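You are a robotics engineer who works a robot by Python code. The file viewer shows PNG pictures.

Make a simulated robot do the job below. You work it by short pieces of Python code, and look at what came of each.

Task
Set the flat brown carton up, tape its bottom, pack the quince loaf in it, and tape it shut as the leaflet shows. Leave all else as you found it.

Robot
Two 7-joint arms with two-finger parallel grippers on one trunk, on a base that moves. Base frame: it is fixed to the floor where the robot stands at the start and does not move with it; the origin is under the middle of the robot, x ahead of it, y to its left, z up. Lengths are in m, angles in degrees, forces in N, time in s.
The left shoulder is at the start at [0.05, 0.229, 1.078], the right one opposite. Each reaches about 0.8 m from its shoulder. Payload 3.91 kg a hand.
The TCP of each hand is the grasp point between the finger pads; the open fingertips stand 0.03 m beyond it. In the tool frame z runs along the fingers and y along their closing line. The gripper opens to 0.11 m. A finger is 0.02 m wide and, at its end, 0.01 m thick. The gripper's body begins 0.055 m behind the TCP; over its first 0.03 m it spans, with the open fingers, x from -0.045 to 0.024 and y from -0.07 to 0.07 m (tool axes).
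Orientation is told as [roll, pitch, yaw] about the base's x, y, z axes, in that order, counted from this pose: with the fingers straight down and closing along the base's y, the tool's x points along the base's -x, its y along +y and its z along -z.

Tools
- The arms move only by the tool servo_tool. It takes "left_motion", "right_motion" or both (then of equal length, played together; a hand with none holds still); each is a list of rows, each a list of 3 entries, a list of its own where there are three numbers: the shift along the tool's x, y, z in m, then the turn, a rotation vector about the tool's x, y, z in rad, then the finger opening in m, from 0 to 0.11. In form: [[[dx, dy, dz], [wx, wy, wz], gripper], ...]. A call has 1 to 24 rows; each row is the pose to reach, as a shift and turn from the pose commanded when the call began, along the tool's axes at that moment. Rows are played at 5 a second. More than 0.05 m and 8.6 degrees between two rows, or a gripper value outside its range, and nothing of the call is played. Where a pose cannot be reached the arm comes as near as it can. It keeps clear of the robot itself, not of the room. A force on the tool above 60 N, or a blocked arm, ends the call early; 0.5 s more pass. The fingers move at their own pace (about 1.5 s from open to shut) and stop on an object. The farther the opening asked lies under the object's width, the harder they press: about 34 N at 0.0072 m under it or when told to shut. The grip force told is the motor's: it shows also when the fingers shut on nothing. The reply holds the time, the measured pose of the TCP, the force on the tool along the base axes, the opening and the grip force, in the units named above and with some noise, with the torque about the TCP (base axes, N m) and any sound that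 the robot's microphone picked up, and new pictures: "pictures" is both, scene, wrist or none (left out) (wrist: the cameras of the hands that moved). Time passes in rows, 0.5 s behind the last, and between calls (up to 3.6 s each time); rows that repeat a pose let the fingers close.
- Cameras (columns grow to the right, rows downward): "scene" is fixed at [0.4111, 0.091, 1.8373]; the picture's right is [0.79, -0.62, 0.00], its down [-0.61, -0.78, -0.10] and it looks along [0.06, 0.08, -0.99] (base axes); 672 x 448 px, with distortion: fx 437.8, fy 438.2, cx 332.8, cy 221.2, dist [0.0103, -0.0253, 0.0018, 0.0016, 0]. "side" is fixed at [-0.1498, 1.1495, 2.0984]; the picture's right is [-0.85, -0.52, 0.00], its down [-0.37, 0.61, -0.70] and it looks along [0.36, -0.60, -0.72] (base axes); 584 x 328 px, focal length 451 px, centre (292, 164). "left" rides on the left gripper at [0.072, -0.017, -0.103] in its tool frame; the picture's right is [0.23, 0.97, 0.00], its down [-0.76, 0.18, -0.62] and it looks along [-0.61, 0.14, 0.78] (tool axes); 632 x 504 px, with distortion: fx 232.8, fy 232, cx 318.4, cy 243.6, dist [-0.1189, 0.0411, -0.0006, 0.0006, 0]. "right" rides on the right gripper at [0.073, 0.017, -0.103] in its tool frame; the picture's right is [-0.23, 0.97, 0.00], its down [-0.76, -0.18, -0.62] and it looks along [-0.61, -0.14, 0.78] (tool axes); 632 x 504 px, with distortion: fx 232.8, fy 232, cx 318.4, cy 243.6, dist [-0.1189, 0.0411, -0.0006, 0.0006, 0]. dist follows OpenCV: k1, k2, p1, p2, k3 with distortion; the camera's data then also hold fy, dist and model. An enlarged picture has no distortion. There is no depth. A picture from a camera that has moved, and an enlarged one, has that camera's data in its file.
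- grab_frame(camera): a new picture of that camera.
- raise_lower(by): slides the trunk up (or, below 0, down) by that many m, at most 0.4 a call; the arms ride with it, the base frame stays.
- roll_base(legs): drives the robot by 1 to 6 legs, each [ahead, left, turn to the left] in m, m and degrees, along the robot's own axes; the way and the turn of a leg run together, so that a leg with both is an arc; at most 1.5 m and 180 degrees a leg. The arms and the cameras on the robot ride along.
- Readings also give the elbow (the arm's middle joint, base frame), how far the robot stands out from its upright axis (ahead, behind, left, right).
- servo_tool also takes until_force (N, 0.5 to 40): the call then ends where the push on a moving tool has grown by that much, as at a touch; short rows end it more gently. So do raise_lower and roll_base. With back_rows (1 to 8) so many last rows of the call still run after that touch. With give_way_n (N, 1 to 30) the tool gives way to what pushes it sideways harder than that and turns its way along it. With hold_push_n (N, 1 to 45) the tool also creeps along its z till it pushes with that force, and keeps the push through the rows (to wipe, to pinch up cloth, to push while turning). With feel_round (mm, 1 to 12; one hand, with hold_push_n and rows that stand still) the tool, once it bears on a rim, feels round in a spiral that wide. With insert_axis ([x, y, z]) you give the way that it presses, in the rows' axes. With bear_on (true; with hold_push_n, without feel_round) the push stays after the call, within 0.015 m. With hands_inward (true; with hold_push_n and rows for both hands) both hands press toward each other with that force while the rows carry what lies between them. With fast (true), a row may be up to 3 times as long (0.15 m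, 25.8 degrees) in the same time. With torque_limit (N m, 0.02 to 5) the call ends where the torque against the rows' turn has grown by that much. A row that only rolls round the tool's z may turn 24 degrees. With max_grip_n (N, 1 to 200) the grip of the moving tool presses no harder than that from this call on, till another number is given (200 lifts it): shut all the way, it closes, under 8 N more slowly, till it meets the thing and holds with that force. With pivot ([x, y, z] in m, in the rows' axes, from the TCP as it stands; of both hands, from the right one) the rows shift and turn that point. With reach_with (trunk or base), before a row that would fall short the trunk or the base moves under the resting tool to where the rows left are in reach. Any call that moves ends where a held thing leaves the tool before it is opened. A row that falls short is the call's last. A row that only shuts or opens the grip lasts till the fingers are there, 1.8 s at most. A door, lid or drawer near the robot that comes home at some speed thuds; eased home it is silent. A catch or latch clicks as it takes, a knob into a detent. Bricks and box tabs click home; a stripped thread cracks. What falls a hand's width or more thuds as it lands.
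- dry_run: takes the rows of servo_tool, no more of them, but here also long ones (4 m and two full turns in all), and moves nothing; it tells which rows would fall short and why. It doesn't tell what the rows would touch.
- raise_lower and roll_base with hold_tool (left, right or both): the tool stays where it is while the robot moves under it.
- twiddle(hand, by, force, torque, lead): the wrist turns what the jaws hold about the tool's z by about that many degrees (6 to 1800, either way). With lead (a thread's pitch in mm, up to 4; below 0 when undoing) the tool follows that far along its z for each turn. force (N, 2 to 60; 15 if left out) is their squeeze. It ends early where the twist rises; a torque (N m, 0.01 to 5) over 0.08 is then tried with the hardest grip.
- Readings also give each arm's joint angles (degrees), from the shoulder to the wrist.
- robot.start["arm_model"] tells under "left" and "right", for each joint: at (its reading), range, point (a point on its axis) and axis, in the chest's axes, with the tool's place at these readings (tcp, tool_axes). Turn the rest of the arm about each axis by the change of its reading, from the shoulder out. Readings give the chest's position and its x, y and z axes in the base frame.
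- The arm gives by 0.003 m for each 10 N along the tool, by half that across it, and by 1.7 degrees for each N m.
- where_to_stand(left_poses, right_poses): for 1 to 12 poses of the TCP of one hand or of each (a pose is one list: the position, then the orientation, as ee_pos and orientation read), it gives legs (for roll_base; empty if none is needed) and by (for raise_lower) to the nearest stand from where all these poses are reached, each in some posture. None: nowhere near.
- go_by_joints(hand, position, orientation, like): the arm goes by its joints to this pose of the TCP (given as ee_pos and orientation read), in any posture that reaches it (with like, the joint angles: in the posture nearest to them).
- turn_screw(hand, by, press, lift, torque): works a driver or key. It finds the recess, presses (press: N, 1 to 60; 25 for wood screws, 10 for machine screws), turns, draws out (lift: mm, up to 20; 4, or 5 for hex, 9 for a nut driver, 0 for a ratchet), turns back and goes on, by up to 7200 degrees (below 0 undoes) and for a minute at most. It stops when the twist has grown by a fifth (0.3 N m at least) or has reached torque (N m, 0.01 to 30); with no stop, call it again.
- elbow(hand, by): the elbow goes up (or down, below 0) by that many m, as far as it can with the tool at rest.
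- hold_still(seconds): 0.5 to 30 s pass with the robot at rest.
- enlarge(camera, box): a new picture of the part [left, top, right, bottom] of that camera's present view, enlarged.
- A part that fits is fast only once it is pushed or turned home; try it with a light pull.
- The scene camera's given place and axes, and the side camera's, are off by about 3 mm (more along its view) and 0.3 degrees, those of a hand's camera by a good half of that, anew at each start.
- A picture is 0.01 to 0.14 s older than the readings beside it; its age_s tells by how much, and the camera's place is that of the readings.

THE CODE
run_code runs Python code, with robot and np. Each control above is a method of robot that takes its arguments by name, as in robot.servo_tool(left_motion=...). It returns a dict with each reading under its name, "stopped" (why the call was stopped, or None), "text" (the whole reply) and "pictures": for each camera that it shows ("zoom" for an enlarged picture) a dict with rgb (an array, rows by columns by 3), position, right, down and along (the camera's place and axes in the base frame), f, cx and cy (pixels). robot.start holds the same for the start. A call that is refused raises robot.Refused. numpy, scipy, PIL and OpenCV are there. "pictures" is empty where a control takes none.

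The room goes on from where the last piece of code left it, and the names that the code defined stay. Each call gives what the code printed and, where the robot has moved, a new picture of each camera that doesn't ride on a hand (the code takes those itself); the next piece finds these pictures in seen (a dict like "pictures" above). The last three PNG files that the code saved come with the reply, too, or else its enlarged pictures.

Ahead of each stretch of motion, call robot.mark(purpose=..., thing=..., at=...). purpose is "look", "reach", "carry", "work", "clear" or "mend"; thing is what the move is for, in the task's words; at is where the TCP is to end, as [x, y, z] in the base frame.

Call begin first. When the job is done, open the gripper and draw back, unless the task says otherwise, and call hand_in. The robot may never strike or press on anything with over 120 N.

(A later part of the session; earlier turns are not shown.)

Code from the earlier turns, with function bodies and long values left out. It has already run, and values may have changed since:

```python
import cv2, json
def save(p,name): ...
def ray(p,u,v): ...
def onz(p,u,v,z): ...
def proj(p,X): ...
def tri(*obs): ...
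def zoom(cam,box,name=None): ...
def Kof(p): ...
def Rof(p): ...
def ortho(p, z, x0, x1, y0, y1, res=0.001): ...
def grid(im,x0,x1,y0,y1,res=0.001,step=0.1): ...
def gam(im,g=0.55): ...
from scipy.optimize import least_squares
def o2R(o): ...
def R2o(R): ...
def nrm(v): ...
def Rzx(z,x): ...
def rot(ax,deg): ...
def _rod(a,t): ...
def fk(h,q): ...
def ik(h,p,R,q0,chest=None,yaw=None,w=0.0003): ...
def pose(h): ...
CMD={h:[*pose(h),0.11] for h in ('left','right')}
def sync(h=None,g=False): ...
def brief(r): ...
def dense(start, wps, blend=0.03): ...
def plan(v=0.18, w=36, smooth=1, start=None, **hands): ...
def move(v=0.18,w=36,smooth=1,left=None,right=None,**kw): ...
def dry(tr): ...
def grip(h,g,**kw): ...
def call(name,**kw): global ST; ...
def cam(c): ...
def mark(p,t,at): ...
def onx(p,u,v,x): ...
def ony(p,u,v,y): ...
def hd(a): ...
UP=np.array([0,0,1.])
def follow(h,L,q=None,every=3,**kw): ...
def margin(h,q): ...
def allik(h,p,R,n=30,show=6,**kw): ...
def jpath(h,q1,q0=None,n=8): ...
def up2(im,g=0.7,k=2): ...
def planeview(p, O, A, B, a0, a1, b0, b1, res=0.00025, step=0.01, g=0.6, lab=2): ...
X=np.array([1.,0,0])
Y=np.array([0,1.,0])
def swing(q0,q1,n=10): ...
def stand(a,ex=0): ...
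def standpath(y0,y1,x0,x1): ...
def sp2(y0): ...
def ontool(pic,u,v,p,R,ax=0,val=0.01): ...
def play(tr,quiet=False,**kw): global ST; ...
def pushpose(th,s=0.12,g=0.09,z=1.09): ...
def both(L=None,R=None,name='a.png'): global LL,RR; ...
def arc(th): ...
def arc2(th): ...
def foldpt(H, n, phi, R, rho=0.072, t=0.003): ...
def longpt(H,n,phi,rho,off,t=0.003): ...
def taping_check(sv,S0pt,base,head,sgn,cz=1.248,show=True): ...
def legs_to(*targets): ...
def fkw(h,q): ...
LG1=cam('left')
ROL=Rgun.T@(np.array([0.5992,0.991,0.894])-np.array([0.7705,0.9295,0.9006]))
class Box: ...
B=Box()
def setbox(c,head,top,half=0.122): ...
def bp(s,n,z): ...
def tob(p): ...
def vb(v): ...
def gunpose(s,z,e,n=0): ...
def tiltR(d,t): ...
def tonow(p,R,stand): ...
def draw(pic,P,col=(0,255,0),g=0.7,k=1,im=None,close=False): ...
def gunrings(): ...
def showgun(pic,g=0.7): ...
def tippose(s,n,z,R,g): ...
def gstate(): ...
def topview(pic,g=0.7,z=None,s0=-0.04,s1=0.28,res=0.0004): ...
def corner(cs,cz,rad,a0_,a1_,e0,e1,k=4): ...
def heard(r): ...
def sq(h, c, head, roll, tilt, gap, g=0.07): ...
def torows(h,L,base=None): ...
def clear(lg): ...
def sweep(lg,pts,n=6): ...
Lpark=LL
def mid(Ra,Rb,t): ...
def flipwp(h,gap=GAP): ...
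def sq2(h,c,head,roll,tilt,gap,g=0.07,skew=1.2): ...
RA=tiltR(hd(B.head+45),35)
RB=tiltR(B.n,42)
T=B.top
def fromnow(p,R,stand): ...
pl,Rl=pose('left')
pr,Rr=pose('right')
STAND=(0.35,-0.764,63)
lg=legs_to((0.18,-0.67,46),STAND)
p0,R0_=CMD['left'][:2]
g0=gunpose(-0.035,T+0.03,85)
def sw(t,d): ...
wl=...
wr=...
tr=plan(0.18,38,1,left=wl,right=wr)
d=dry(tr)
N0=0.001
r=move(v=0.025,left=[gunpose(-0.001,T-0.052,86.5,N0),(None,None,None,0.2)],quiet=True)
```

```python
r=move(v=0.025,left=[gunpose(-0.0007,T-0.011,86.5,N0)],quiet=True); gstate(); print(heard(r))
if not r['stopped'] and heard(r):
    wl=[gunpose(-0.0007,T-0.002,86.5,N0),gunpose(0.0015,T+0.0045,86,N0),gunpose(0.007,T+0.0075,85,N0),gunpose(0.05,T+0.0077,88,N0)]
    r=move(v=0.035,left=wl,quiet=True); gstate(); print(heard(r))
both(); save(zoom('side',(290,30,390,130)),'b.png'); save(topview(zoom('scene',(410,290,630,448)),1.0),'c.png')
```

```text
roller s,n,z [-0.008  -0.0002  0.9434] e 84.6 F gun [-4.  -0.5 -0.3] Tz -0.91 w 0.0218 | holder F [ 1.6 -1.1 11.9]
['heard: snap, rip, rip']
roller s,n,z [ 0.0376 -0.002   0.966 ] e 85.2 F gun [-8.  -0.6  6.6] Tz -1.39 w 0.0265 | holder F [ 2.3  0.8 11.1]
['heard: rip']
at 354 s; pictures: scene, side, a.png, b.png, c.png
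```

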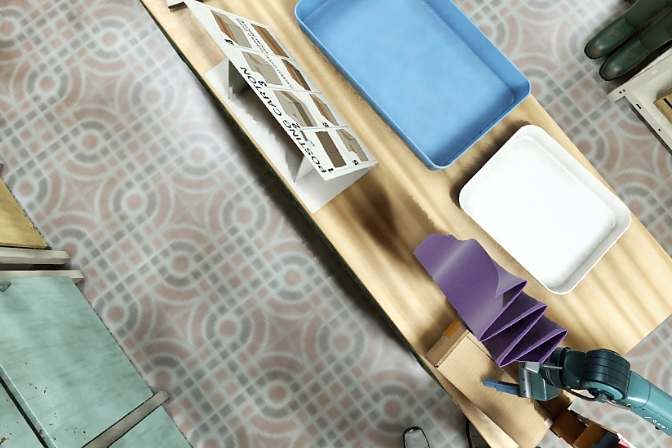

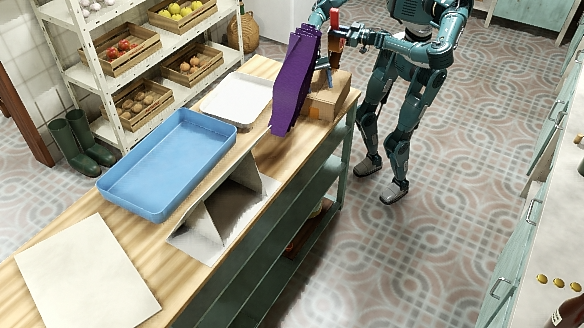

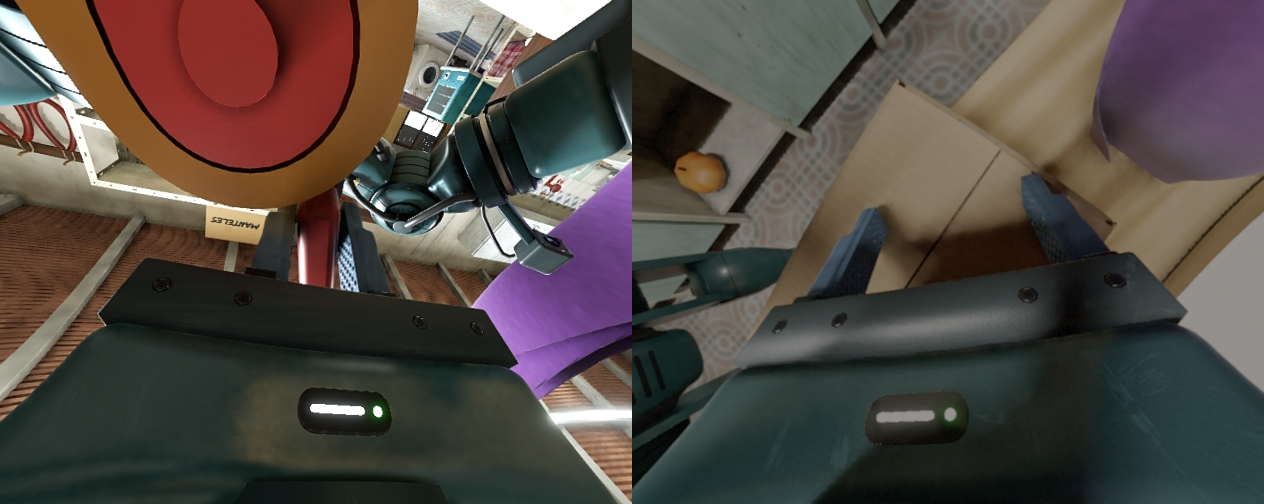

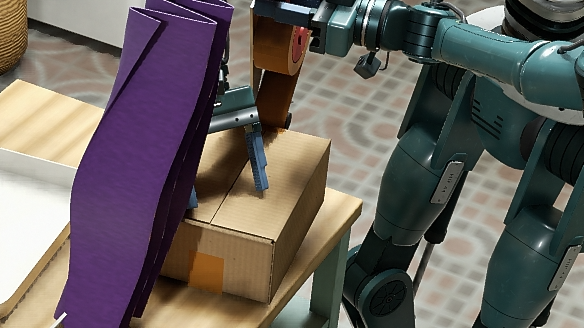

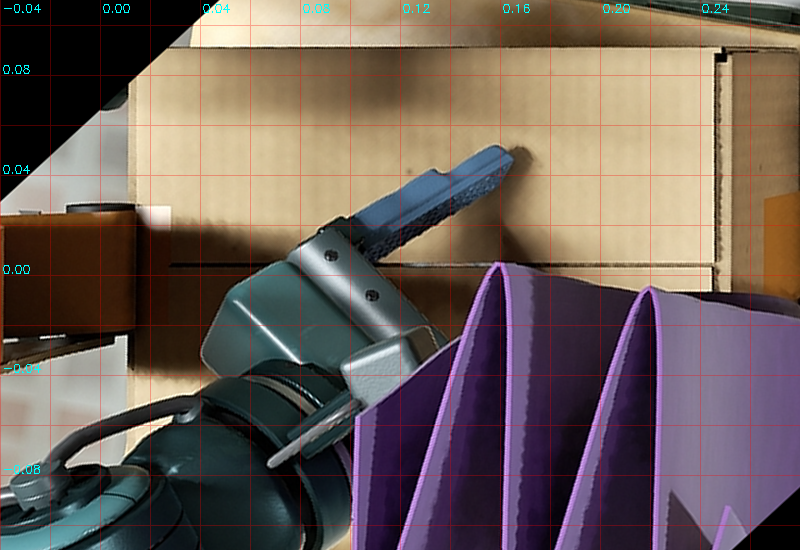

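```python
save(showgun(zoom('scene',(540,385,634,448)),0.6),'a.png')
z=zoom('scene',(170,0,400,190)); im=np.rot90(z['rgb'],2); save(up2(np.ascontiguousarray(im)),'b.png')
save(showgun(zoom('side',(315,45,365,85)),0.7),'c.png')
```

```text
at 354 s; pictures: a.png, b.png, c.png
```

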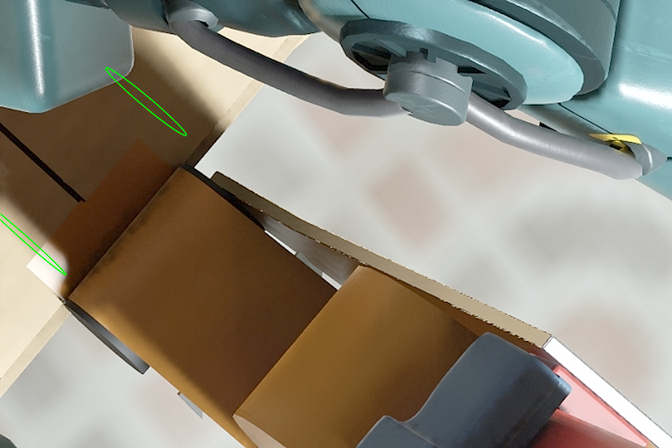

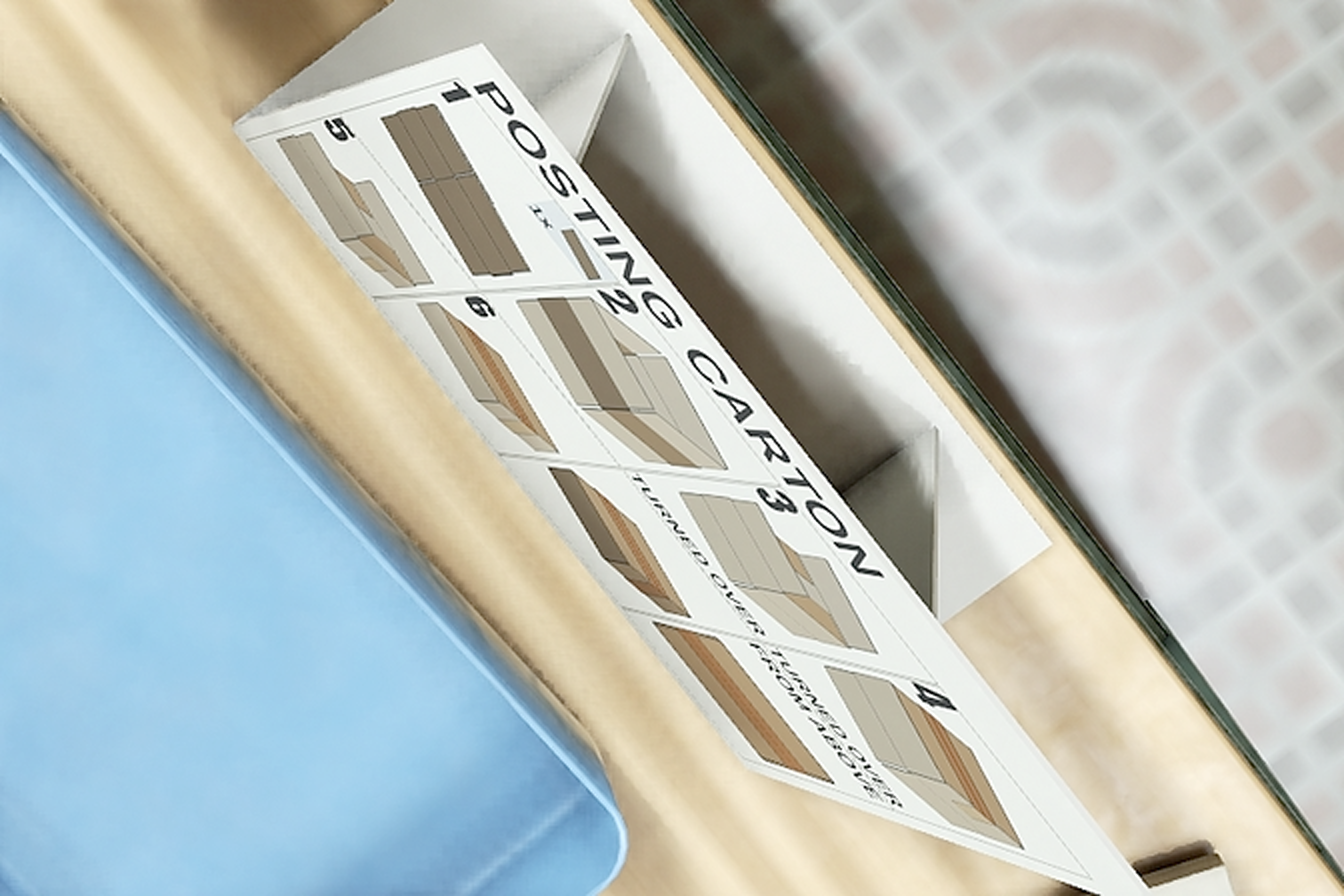

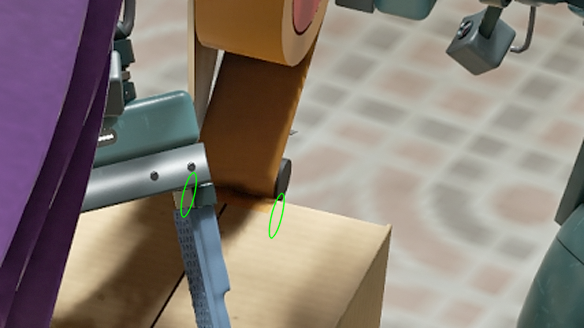

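```python
mark('mend','tape on the top seam',gunpose(0.016,T+0.0095,85,N0)[0])
wl=[gunpose(0.010,T+0.0085,85,N0),gunpose(0.009,T+0.0125,85,N0),(*gunpose(0.015,T+0.0115,85,N0),0.4),(*gunpose(0.018,T+0.009,85,N0),0.3)]
r=move(v=0.035,left=wl,quiet=True); gstate(); print(heard(r))
both(); save(showgun(zoom('side',(315,45,365,85)),0.7),'b.png'); save(topview(zoom('scene',(410,290,630,448)),1.0),'c.png')
```

```text
roller s,n,z [ 0.0083 -0.001   0.9668] e 82.9 F gun [-6.1  0.1  4.6] Tz -1.05 w 0.0228 | holder F [ 2.4  1.  11.7]
[]
at 356 s; pictures: scene, side, a.png, b.png, c.png
```

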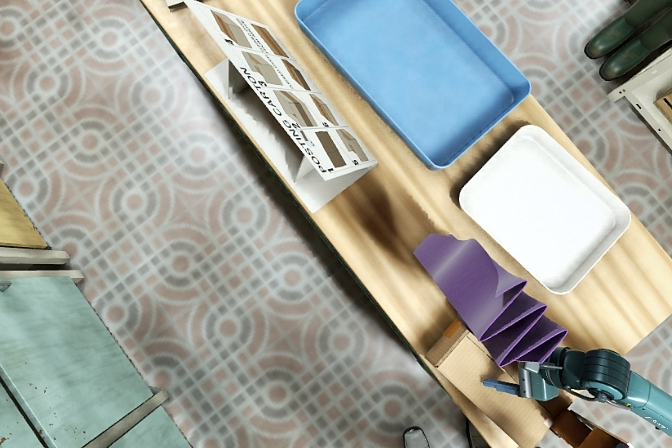

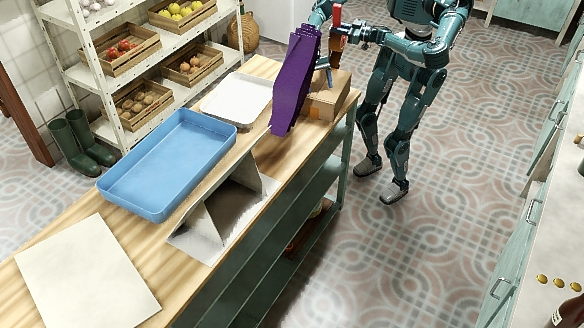

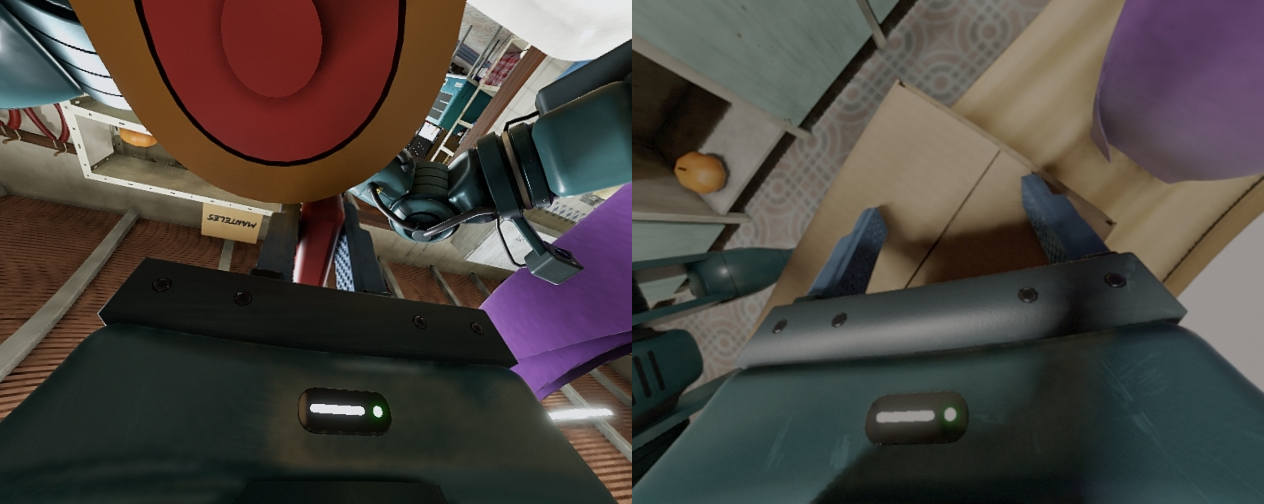

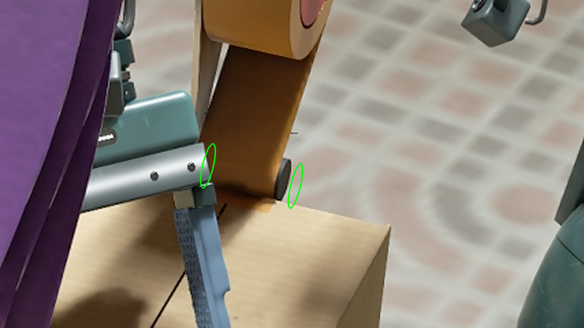

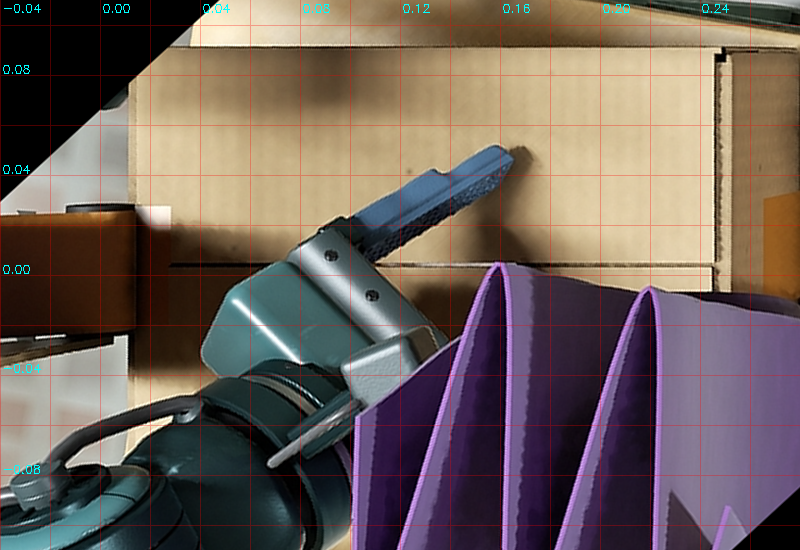

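```python
def toolcam(pic):
    q=dict(pic); q.update(position=CAMT[0],right=CAMT[1],down=CAMT[2],along=CAMT[3]); return q
p,R=pose('left'); CAMT=[R.T@(np.array(LL['position'])-p)]+[R.T@np.array(LL[k]) for k in ('right','down','along')]
def hubfit(pic,show=False):
    q=toolcam(pic); im=cv2.GaussianBlur(pic['rgb'],(0,0),0.8).astype(np.float32)
    f=(im[...,1]+4)/(im[...,0]+4)   # low on the red hub, high on the tape
    c=np.array([0.072,0.0]); 
    for it in range(3):
        pts=[]
        for a in np.radians(np.arange(100,261,4)):
            rr=np.arange(0.022,0.05,0.0001); P=np.c_[c[0]+rr*np.cos(a),c[1]+rr*np.sin(a),0*rr-0.018]
            uv=proj(q,P).astype(np.float32)
            if uv[:,1].min()<1: continue
            v=cv2.remap(im[...,0],uv[None,:,0],uv[None,:,1],cv2.INTER_LINEAR)[0]
            dd=v[15:-15]/(np.minimum(v[:-30],v[30:])+1); k=dd.argmin()+15
            if dd.min()<0.85: pts.append(P[k,:2])
        pts=np.array(pts); s=least_squares(lambda x:np.hypot(*(pts-x[:2]).T)-x[2],[*c,0.036],loss='soft_l1',f_scale=0.0003); c=s.x[:2]
    return s.x,len(pts)
H0=hubfit(Lpark)[0]; print(H0,hubfit(LG1),hubfit(LL))
ROL0=ROL.copy()
def rolnow(pic):
    h=hubfit(pic)[0]; a=np.degrees(np.arctan2(h[1],h[0])-np.arctan2(H0[1],H0[0])); dr=np.hypot(*h[:2])-np.hypot(*H0[:2])
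    return rot(UP,a)@(ROL0+[dr,0,0]),round(a,2),round(dr,4)
rn=rolnow(LL); print(rn,tob(p+R@rn[0]))
```

```text
[ 0.2057 -0.0502  0.0235] (array([ 0.0529, -0.0135,  0.0314]), 14) (array([0.0828, 0.0089, 0.0259]), 23)
(array([0.0357, 0.0493, 0.0066]), np.float64(19.86), np.float64(-0.1284)) [ 0.0409 -0.001   1.1069]
at 356 s; pictures: none, as the robot has not moved
```

```python
def rollview(pic): return planeview(toolcam(pic),[0,0,-0.018],Y,X,-0.065,0.065,0.0,0.11,res=0.00025,step=0.01,g=0.6)
save(np.hstack([rollview(Lpark),rollview(LL)]),'a.png')
```

```text
at 356 s; pictures: a.png
```

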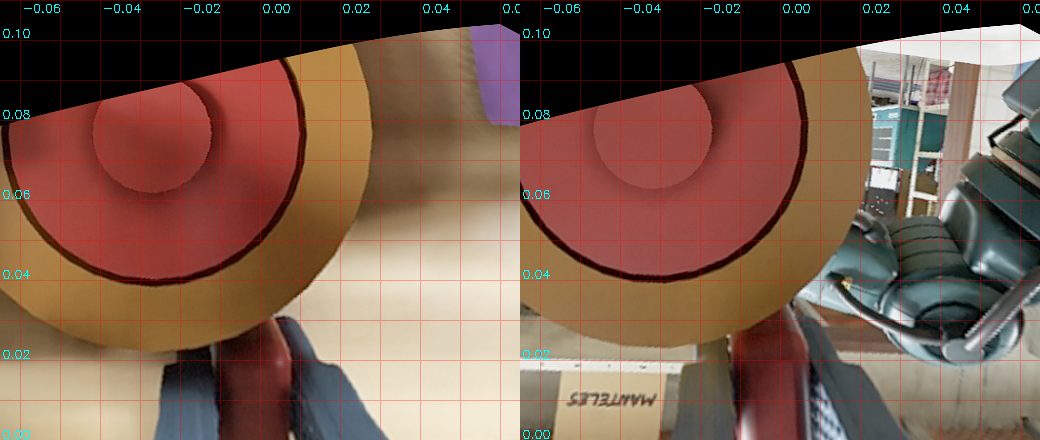

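```python
def hubfit(pic):
    q=toolcam(pic); im=cv2.GaussianBlur(pic['rgb'],(0,0),0.8).astype(np.float32); c=np.array([0.077,-0.029])
    for it in range(3):
        pts=[]
        for a in np.radians(np.arange(80,250,4)):
            rr=np.arange(0.024,0.05,0.0001); P=np.c_[c[0]+rr*np.cos(a),c[1]+rr*np.sin(a),0*rr-0.018]
            uv=proj(q,P).astype(np.float32)
            if uv[:,1].min()<1: continue
            v=cv2.remap(im[...,0],uv[None,:,0],uv[None,:,1],cv2.INTER_LINEAR)[0]
            dd=v[15:-15]/(np.minimum(v[:-30],v[30:])+1); k=dd.argmin()+15
            if dd.min()<0.85: pts.append(P[k,:2])
        pts=np.array(pts); s=least_squares(lambda x:np.hypot(*(pts-x[:2]).T)-0.0373,c,loss='soft_l1',f_scale=0.0003); c=s.x
    return c
H0=hubfit(Lpark)
def rolnow(pic):
    h=hubfit(pic); dx=np.sqrt(h@h-H0[1]**2)-H0[0]; a=np.degrees(np.arctan2(h[1],h[0])-np.arctan2(H0[1],H0[0]+dx))
    v=rot(UP,a)@(ROL0+[dx,0,0]); p,R=pose('left'); print('twist',round(a,2),'slide',round(dx,4),'true roller',tob(p+R@v).round(4)); return dx
print(H0,hubfit(LG1)); dx=rolnow(LL); ROL=ROL0+[0.0026,0,0]
wl=[(*gunpose(0.011,T+0.0132,85,N0),0.4),(*gunpose(0.016,T+0.0128,85,N0),0.4),(*gunpose(0.019,T+0.0082,85,N0),0.3)]
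r=move(v=0.035,left=wl,quiet=True); gstate(); print(heard(r))
both(); rolnow(LL); save(showgun(zoom('side',(315,45,365,85)),0.7),'b.png'); save(topview(zoom('scene',(410,290,630,448)),1.0),'c.png')
```

```text
[ 0.0768 -0.0266] [ 0.0769 -0.0265]
twist -3.34 slide 0.0025 true roller [-0.0028 -0.0009  0.9639]
roller s,n,z [ 0.0199 -0.0014  0.9679] e 85.1 F gun [-2.2  0.4 11.7] Tz -0.01 w 0.0221 | holder F [ 1.4 -0.2 10.1]
[]
twist -0.32 slide 0.0026 true roller [ 0.0189 -0.0014  0.9679]
at 358 s; pictures: scene, side, a.png, b.png, c.png
```

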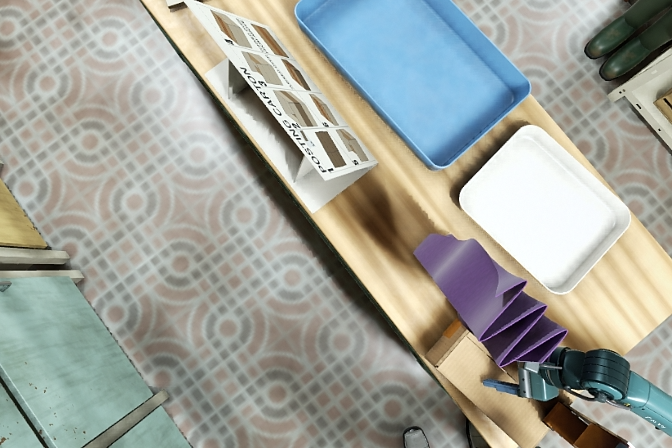

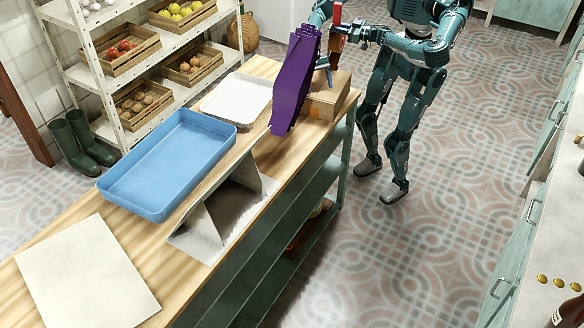

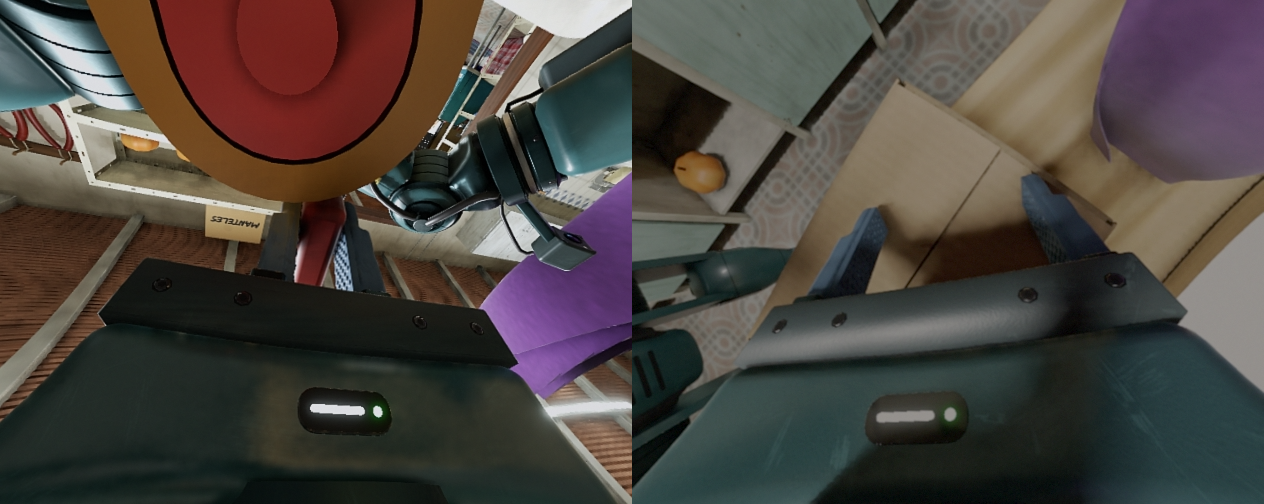

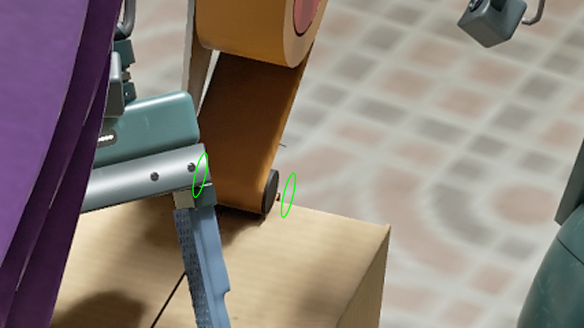

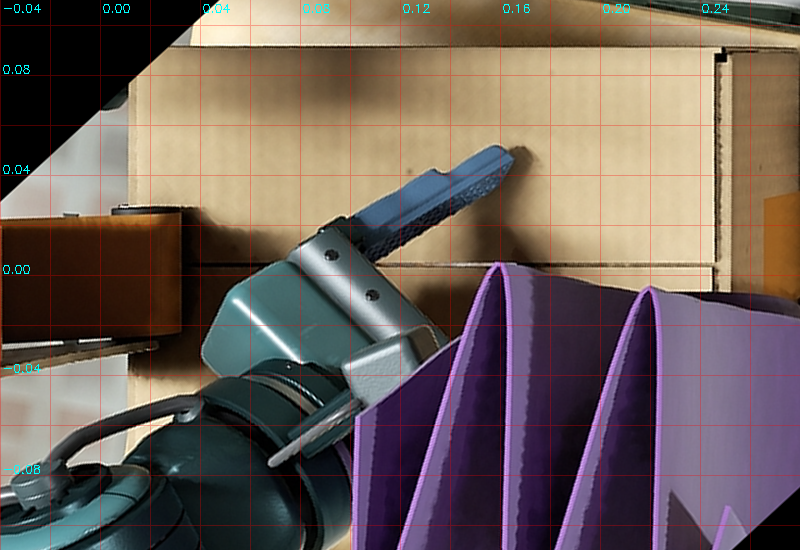

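```python
mark('work','tape on the top seam',gunpose(0.2525,T-0.05,35)[0])
N0=0.002
r=move(v=0.035,left=[gunpose(0.053,T+0.0086,89,N0)],quiet=True); gstate(); print(heard(r))
both(); rolnow(LL); save(zoom('side',(305,40,375,100)),'b.png'); save(topview(zoom('scene',(410,290,630,448)),1.0),'c.png')
```

```text
roller s,n,z [0.055  0.0004 0.9687] e 89.2 F gun [-1.2  0.1 10.9] Tz 0.15 w 0.0221 | holder F [ 1.3 -0.  12. ]
['heard: rip']
twist -0.24 slide 0.0026 true roller [0.0542 0.0004 0.9686]
at 359 s; pictures: scene, side, a.png, b.png, c.png
```

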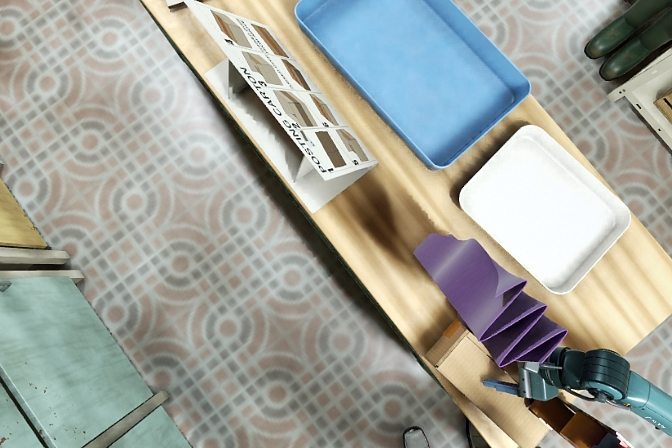

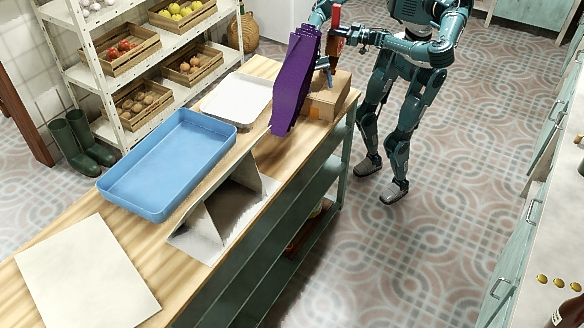

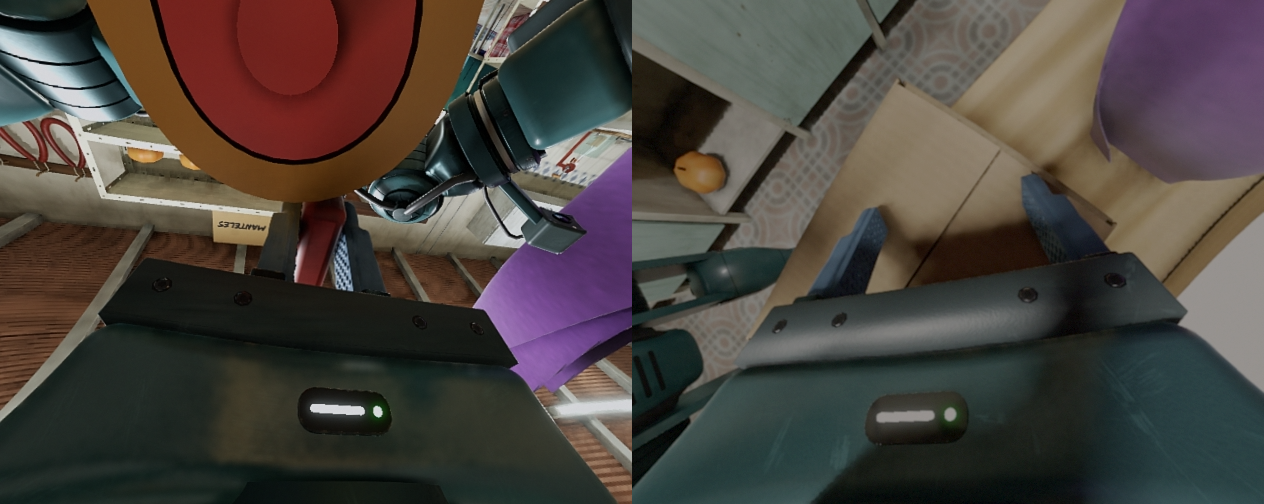

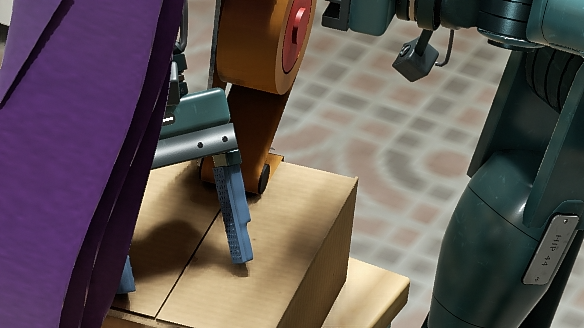

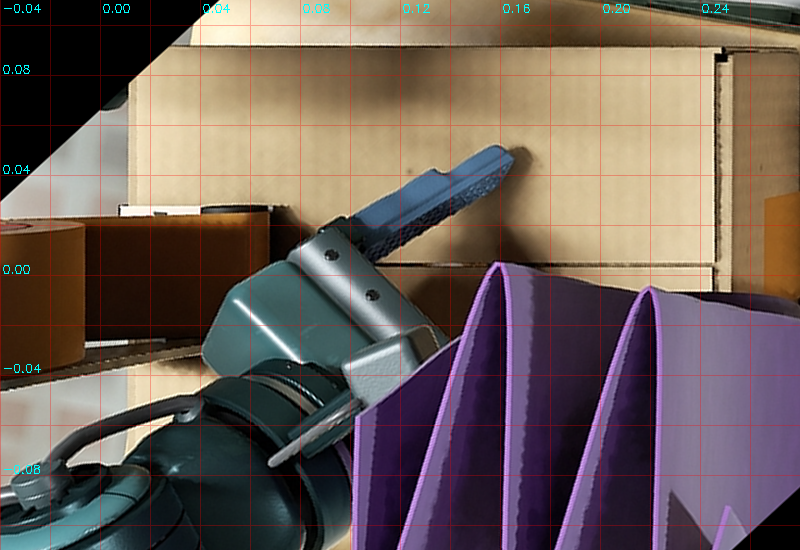

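```python
wr=[tippose(0.187,-0.005,T+0.02,RA,0.085),tippose(0.17,-0.085,T+0.033,tiltR(hd(B.head+65),40),0.06),tippose(0.055,-0.076,T+0.024,RB,0.04),(*tippose(0.05,-0.074,T-0.008,RB,0.04),0.8)]
tr=plan(0.11,34,1,right=wr); d=dry(tr)
full=plan(0.05,36,1,left=[gunpose(*a,N0) for a in ((0.125,T+0.0085,66),(0.18,T+0.0065,52),(0.234,T+0.004,38),(0.2545,T+0.0035,36),(0.2525,T-0.045,35),(0.30,T-0.045,62))]); dry(full)
if 'every row' in d['text']:
    mark('work','carton, steadying it',wr[-1][0])
    r=play(tr); gstate(); both(); save(zoom('side',(290,30,390,130)),'b.png'); save(topview(RR,0.6),'c.png')
```

```text
16 rows; every row is in reach
48 rows; every row is in reach
t 362.6 stopped: None
  left [0.5657, -0.3947, 1.1501] [-146.1, -89.6, 155.5] F [-0.6, -0.8, 5.2]  T [0.29, 0.08, -0.03] w 0.0221 g 34.1 q [89, 38, -110, 129, -34, -41, 116] el [0.1203, -0.3029, 1.2372]
  right [0.6574, -0.353, 0.9842] [0.5, 42.4, 9.7] F [1.4, -0.3, 15.2]  T [-0.15, 0.1, -0.1] w 0.0399 g 0.0 q [60, 24, -56, 64, -81, 97, -91] el [0.7853, -0.6311, 1.1107]
  base [0.3485, -0.7569, 63.7] chest [0.3474, -0.7591, 1.2463]
  >> right joints allow a turn about the tool's z of: [260.0, -80.0]
  >> stops so far: 1
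roller s,n,z [0.0572 0.0009 0.9687] e 89.8 F gun [-0.7  0.7  9.4] Tz 0.3 w 0.0221 | holder F [-0.5 -1.3 15.2]
at 363 s; pictures: scene, side, a.png, b.png, c.png
```

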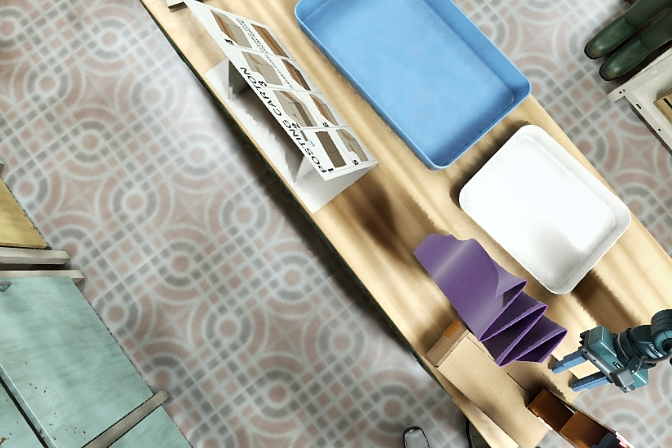

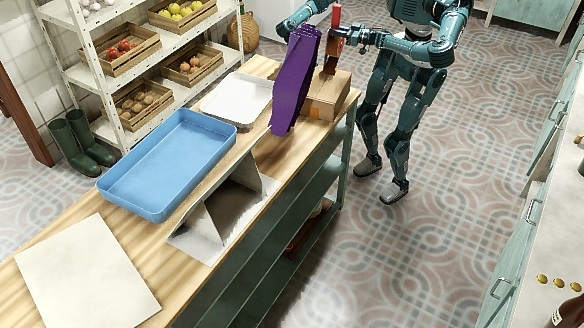

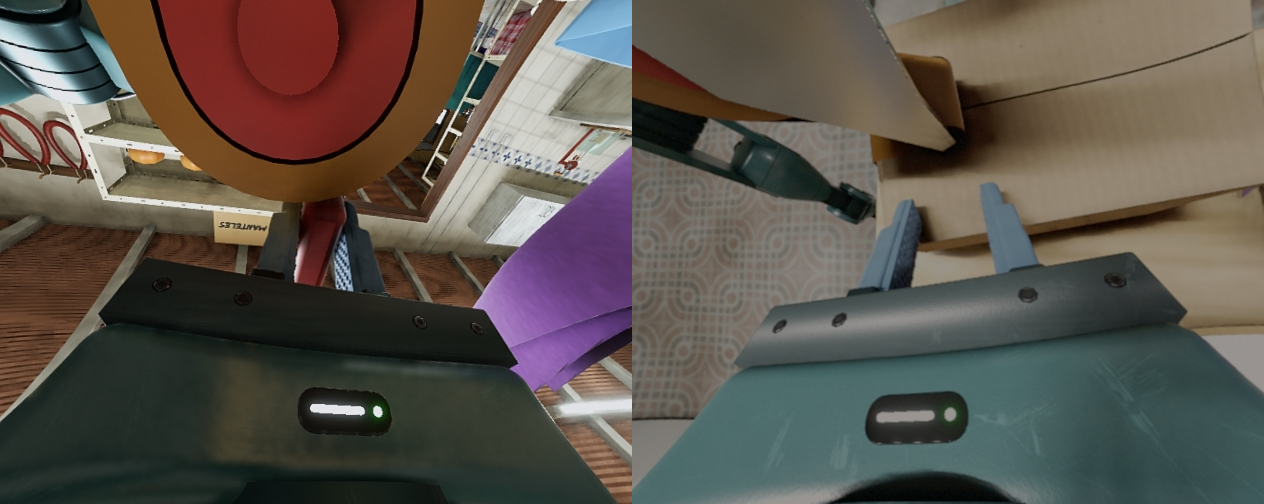

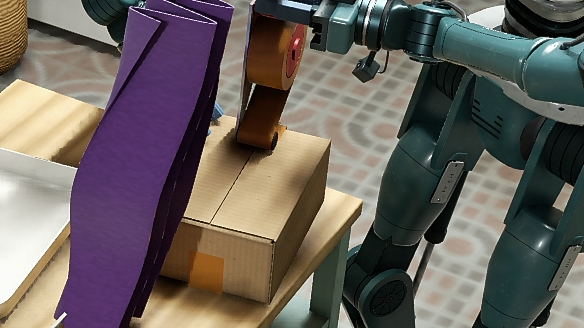

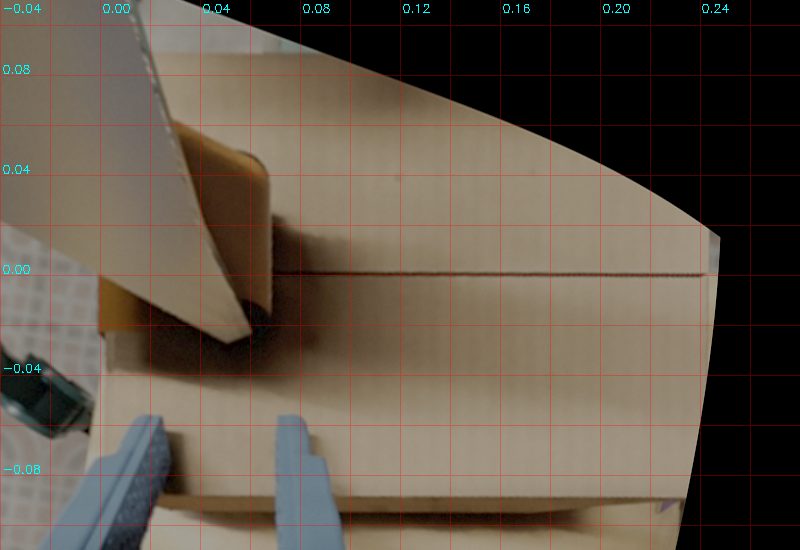

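```python
mark('work','tape on the top seam',gunpose(0.2525,T-0.05,35)[0])
N0=0.001
r=move(v=0.065,left=[gunpose(0.125,T+0.0082,67,N0),gunpose(0.18,T+0.0063,52,N0),gunpose(0.234,T+0.004,38,N0)],quiet=True); gstate(); print(heard(r),r['stopped'],r['left_joint angles'])
both(); rolnow(LL); save(zoom('side',(290,30,390,130)),'b.png'); save(topview(RR,0.6),'c.png')
```

```text
roller s,n,z [0.233  0.     0.9661] e 36.3 F gun [-0.5 -0.1  8.5] Tz -0.81 w 0.0221 | holder F [ 0.5 -3.  14.7]
['heard: rip, rip, rip'] None [57.5, 30.2, -50.0, 54.3, -34.8, 40.5, 143.8]
twist -0.41 slide 0.0026 true roller [0.2321 0.0001 0.967 ]
at 369 s; pictures: scene, side, a.png, b.png, c.png
```

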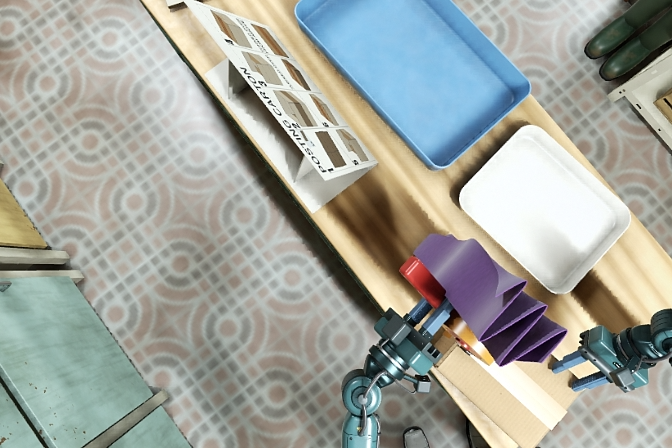

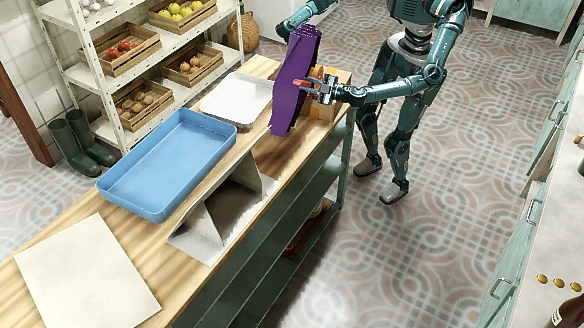

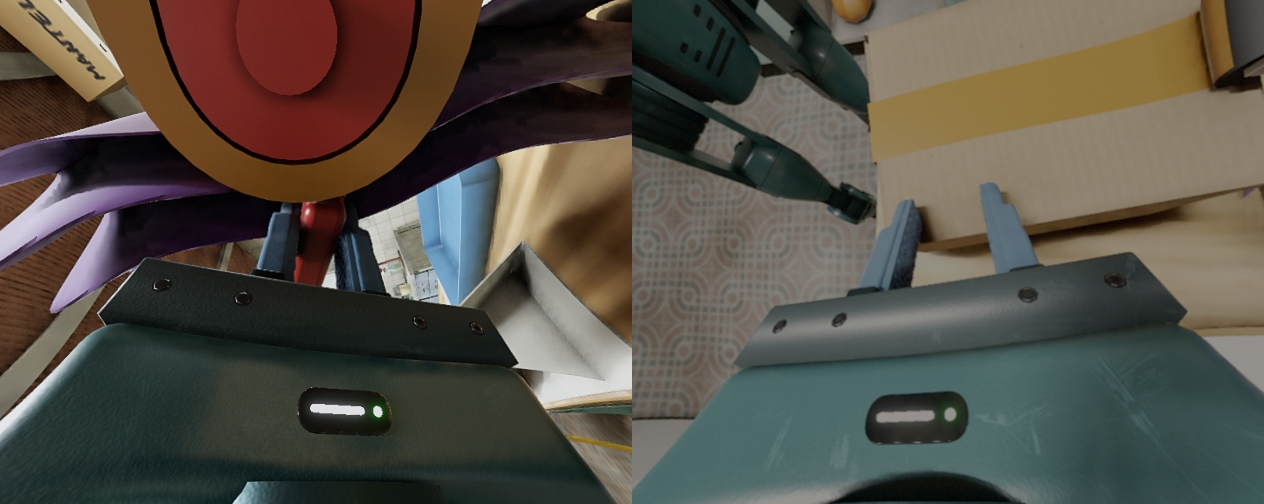

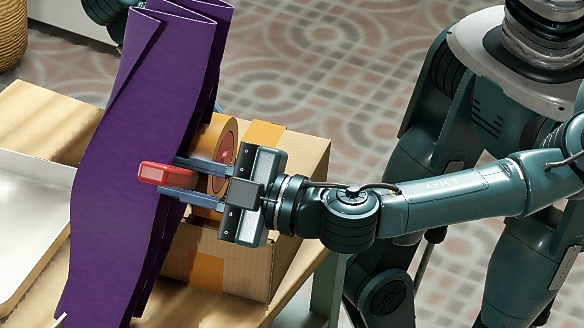

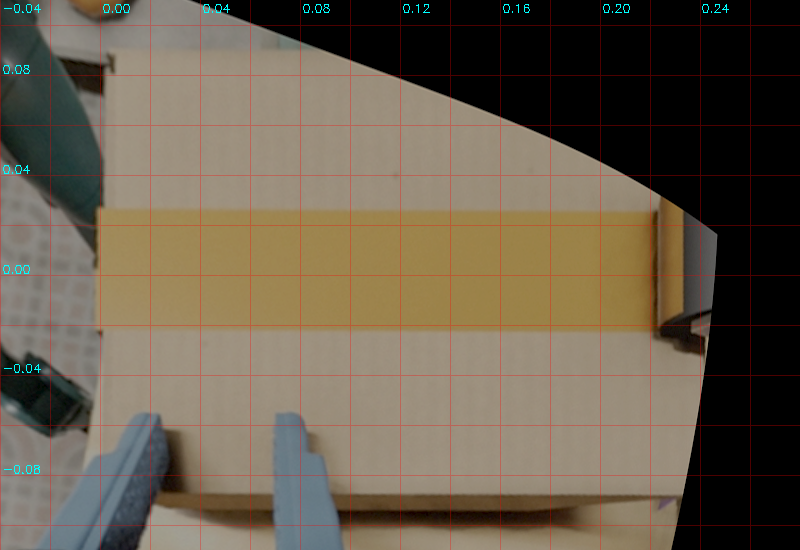

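```python
wl=[gunpose(*a,N0) for a in ((0.246,T+0.004,36),(0.2545,T+0.003,35),(0.257,T-0.0005,35),(0.2525,T-0.008,35),(0.2513,T-0.013,34.5))]
r=move(v=0.025,left=wl,quiet=True); gstate(); print(heard(r),r['stopped'])
LL=cam('left'); rolnow(LL)
```

```text
roller s,n,z [0.2601 0.0024 0.9369] e 36.5 F gun [5.8 0.1 0.9] Tz 1.1 w 0.0221 | holder F [-2.  -1.  16.7]
['heard: rip'] None
twist 0.65 slide 0.0023 true roller [0.2619 0.0024 0.9357]
at 372 s; pictures: scene, side
```

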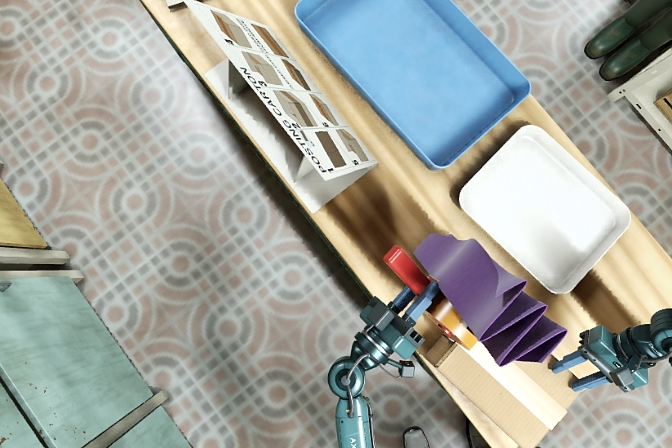

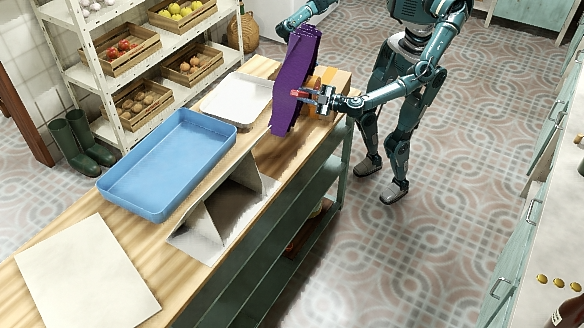

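```python
r=move(v=0.025,left=[gunpose(0.2516,T-0.040,34.5,N0)],quiet=True); gstate(); print(heard(r),r['stopped'],r['left_joint angles'])
both(); rolnow(LL); save(zoom('side',(290,75,350,130)),'b.png'); save(gam(zoom('scene',(420,305,514,385))['rgb'],0.7),'c.png')
```

```text
roller s,n,z [0.2616 0.002  0.9114] e 36.5 F gun [6.  0.5 1.4] Tz 1.04 w 0.0221 | holder F [-2.4 -0.8 15.2]
['heard: rip'] None [59.7, 21.5, -47.3, 31.3, -32.7, 52.1, 131.7]
twist 0.71 slide 0.0023 true roller [0.2635 0.0021 0.9101]
at 373 s; pictures: scene, side, a.png, b.png, c.png
```

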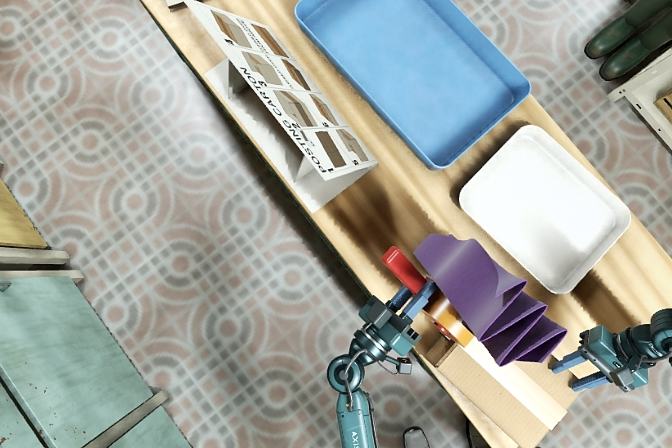

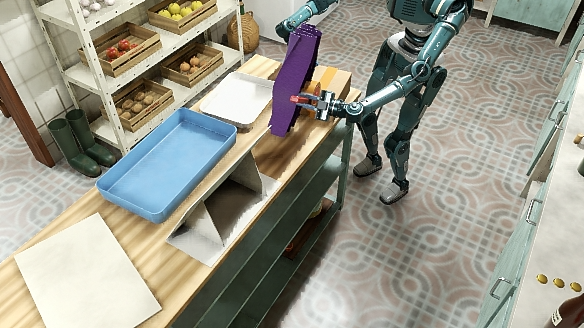

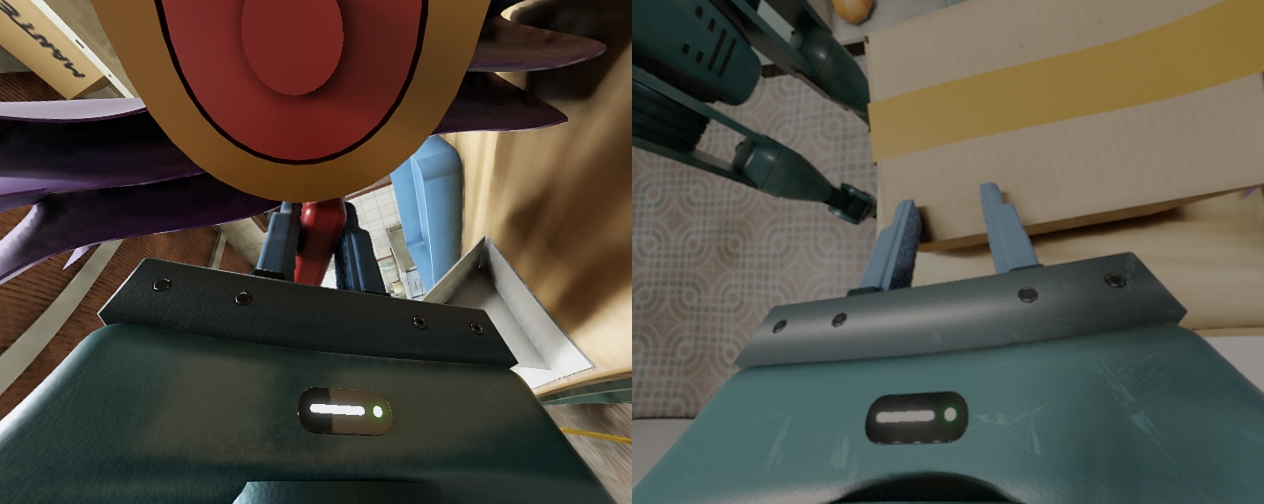

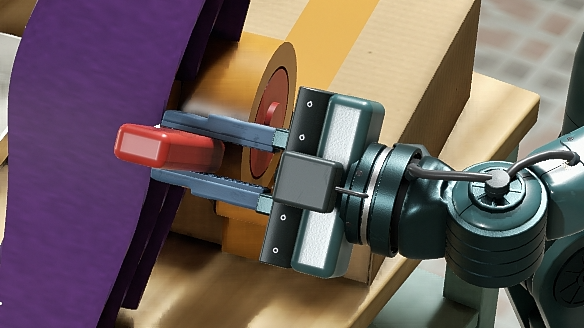

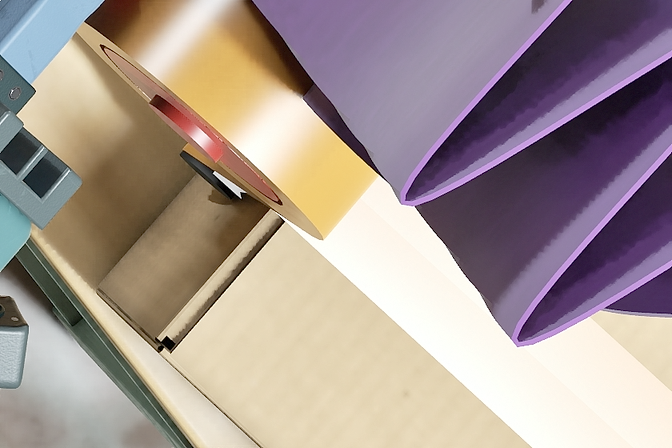

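```python
z=zoom('scene',(410,300,522,375))
a=planeview(z,bp(0,0.003+0.025,0),B.s,UP,0.2,0.32,0.85,1.0,res=0.00025,step=0.01,g=0.55)
b=planeview(z,bp(0.2455+0.007,0,0),B.n,UP,-0.04,0.1,0.85,1.0,res=0.00025,step=0.01,g=0.55)
save(np.hstack([a,b]),'a.png')
```

```text
at 373 s; pictures: a.png
```

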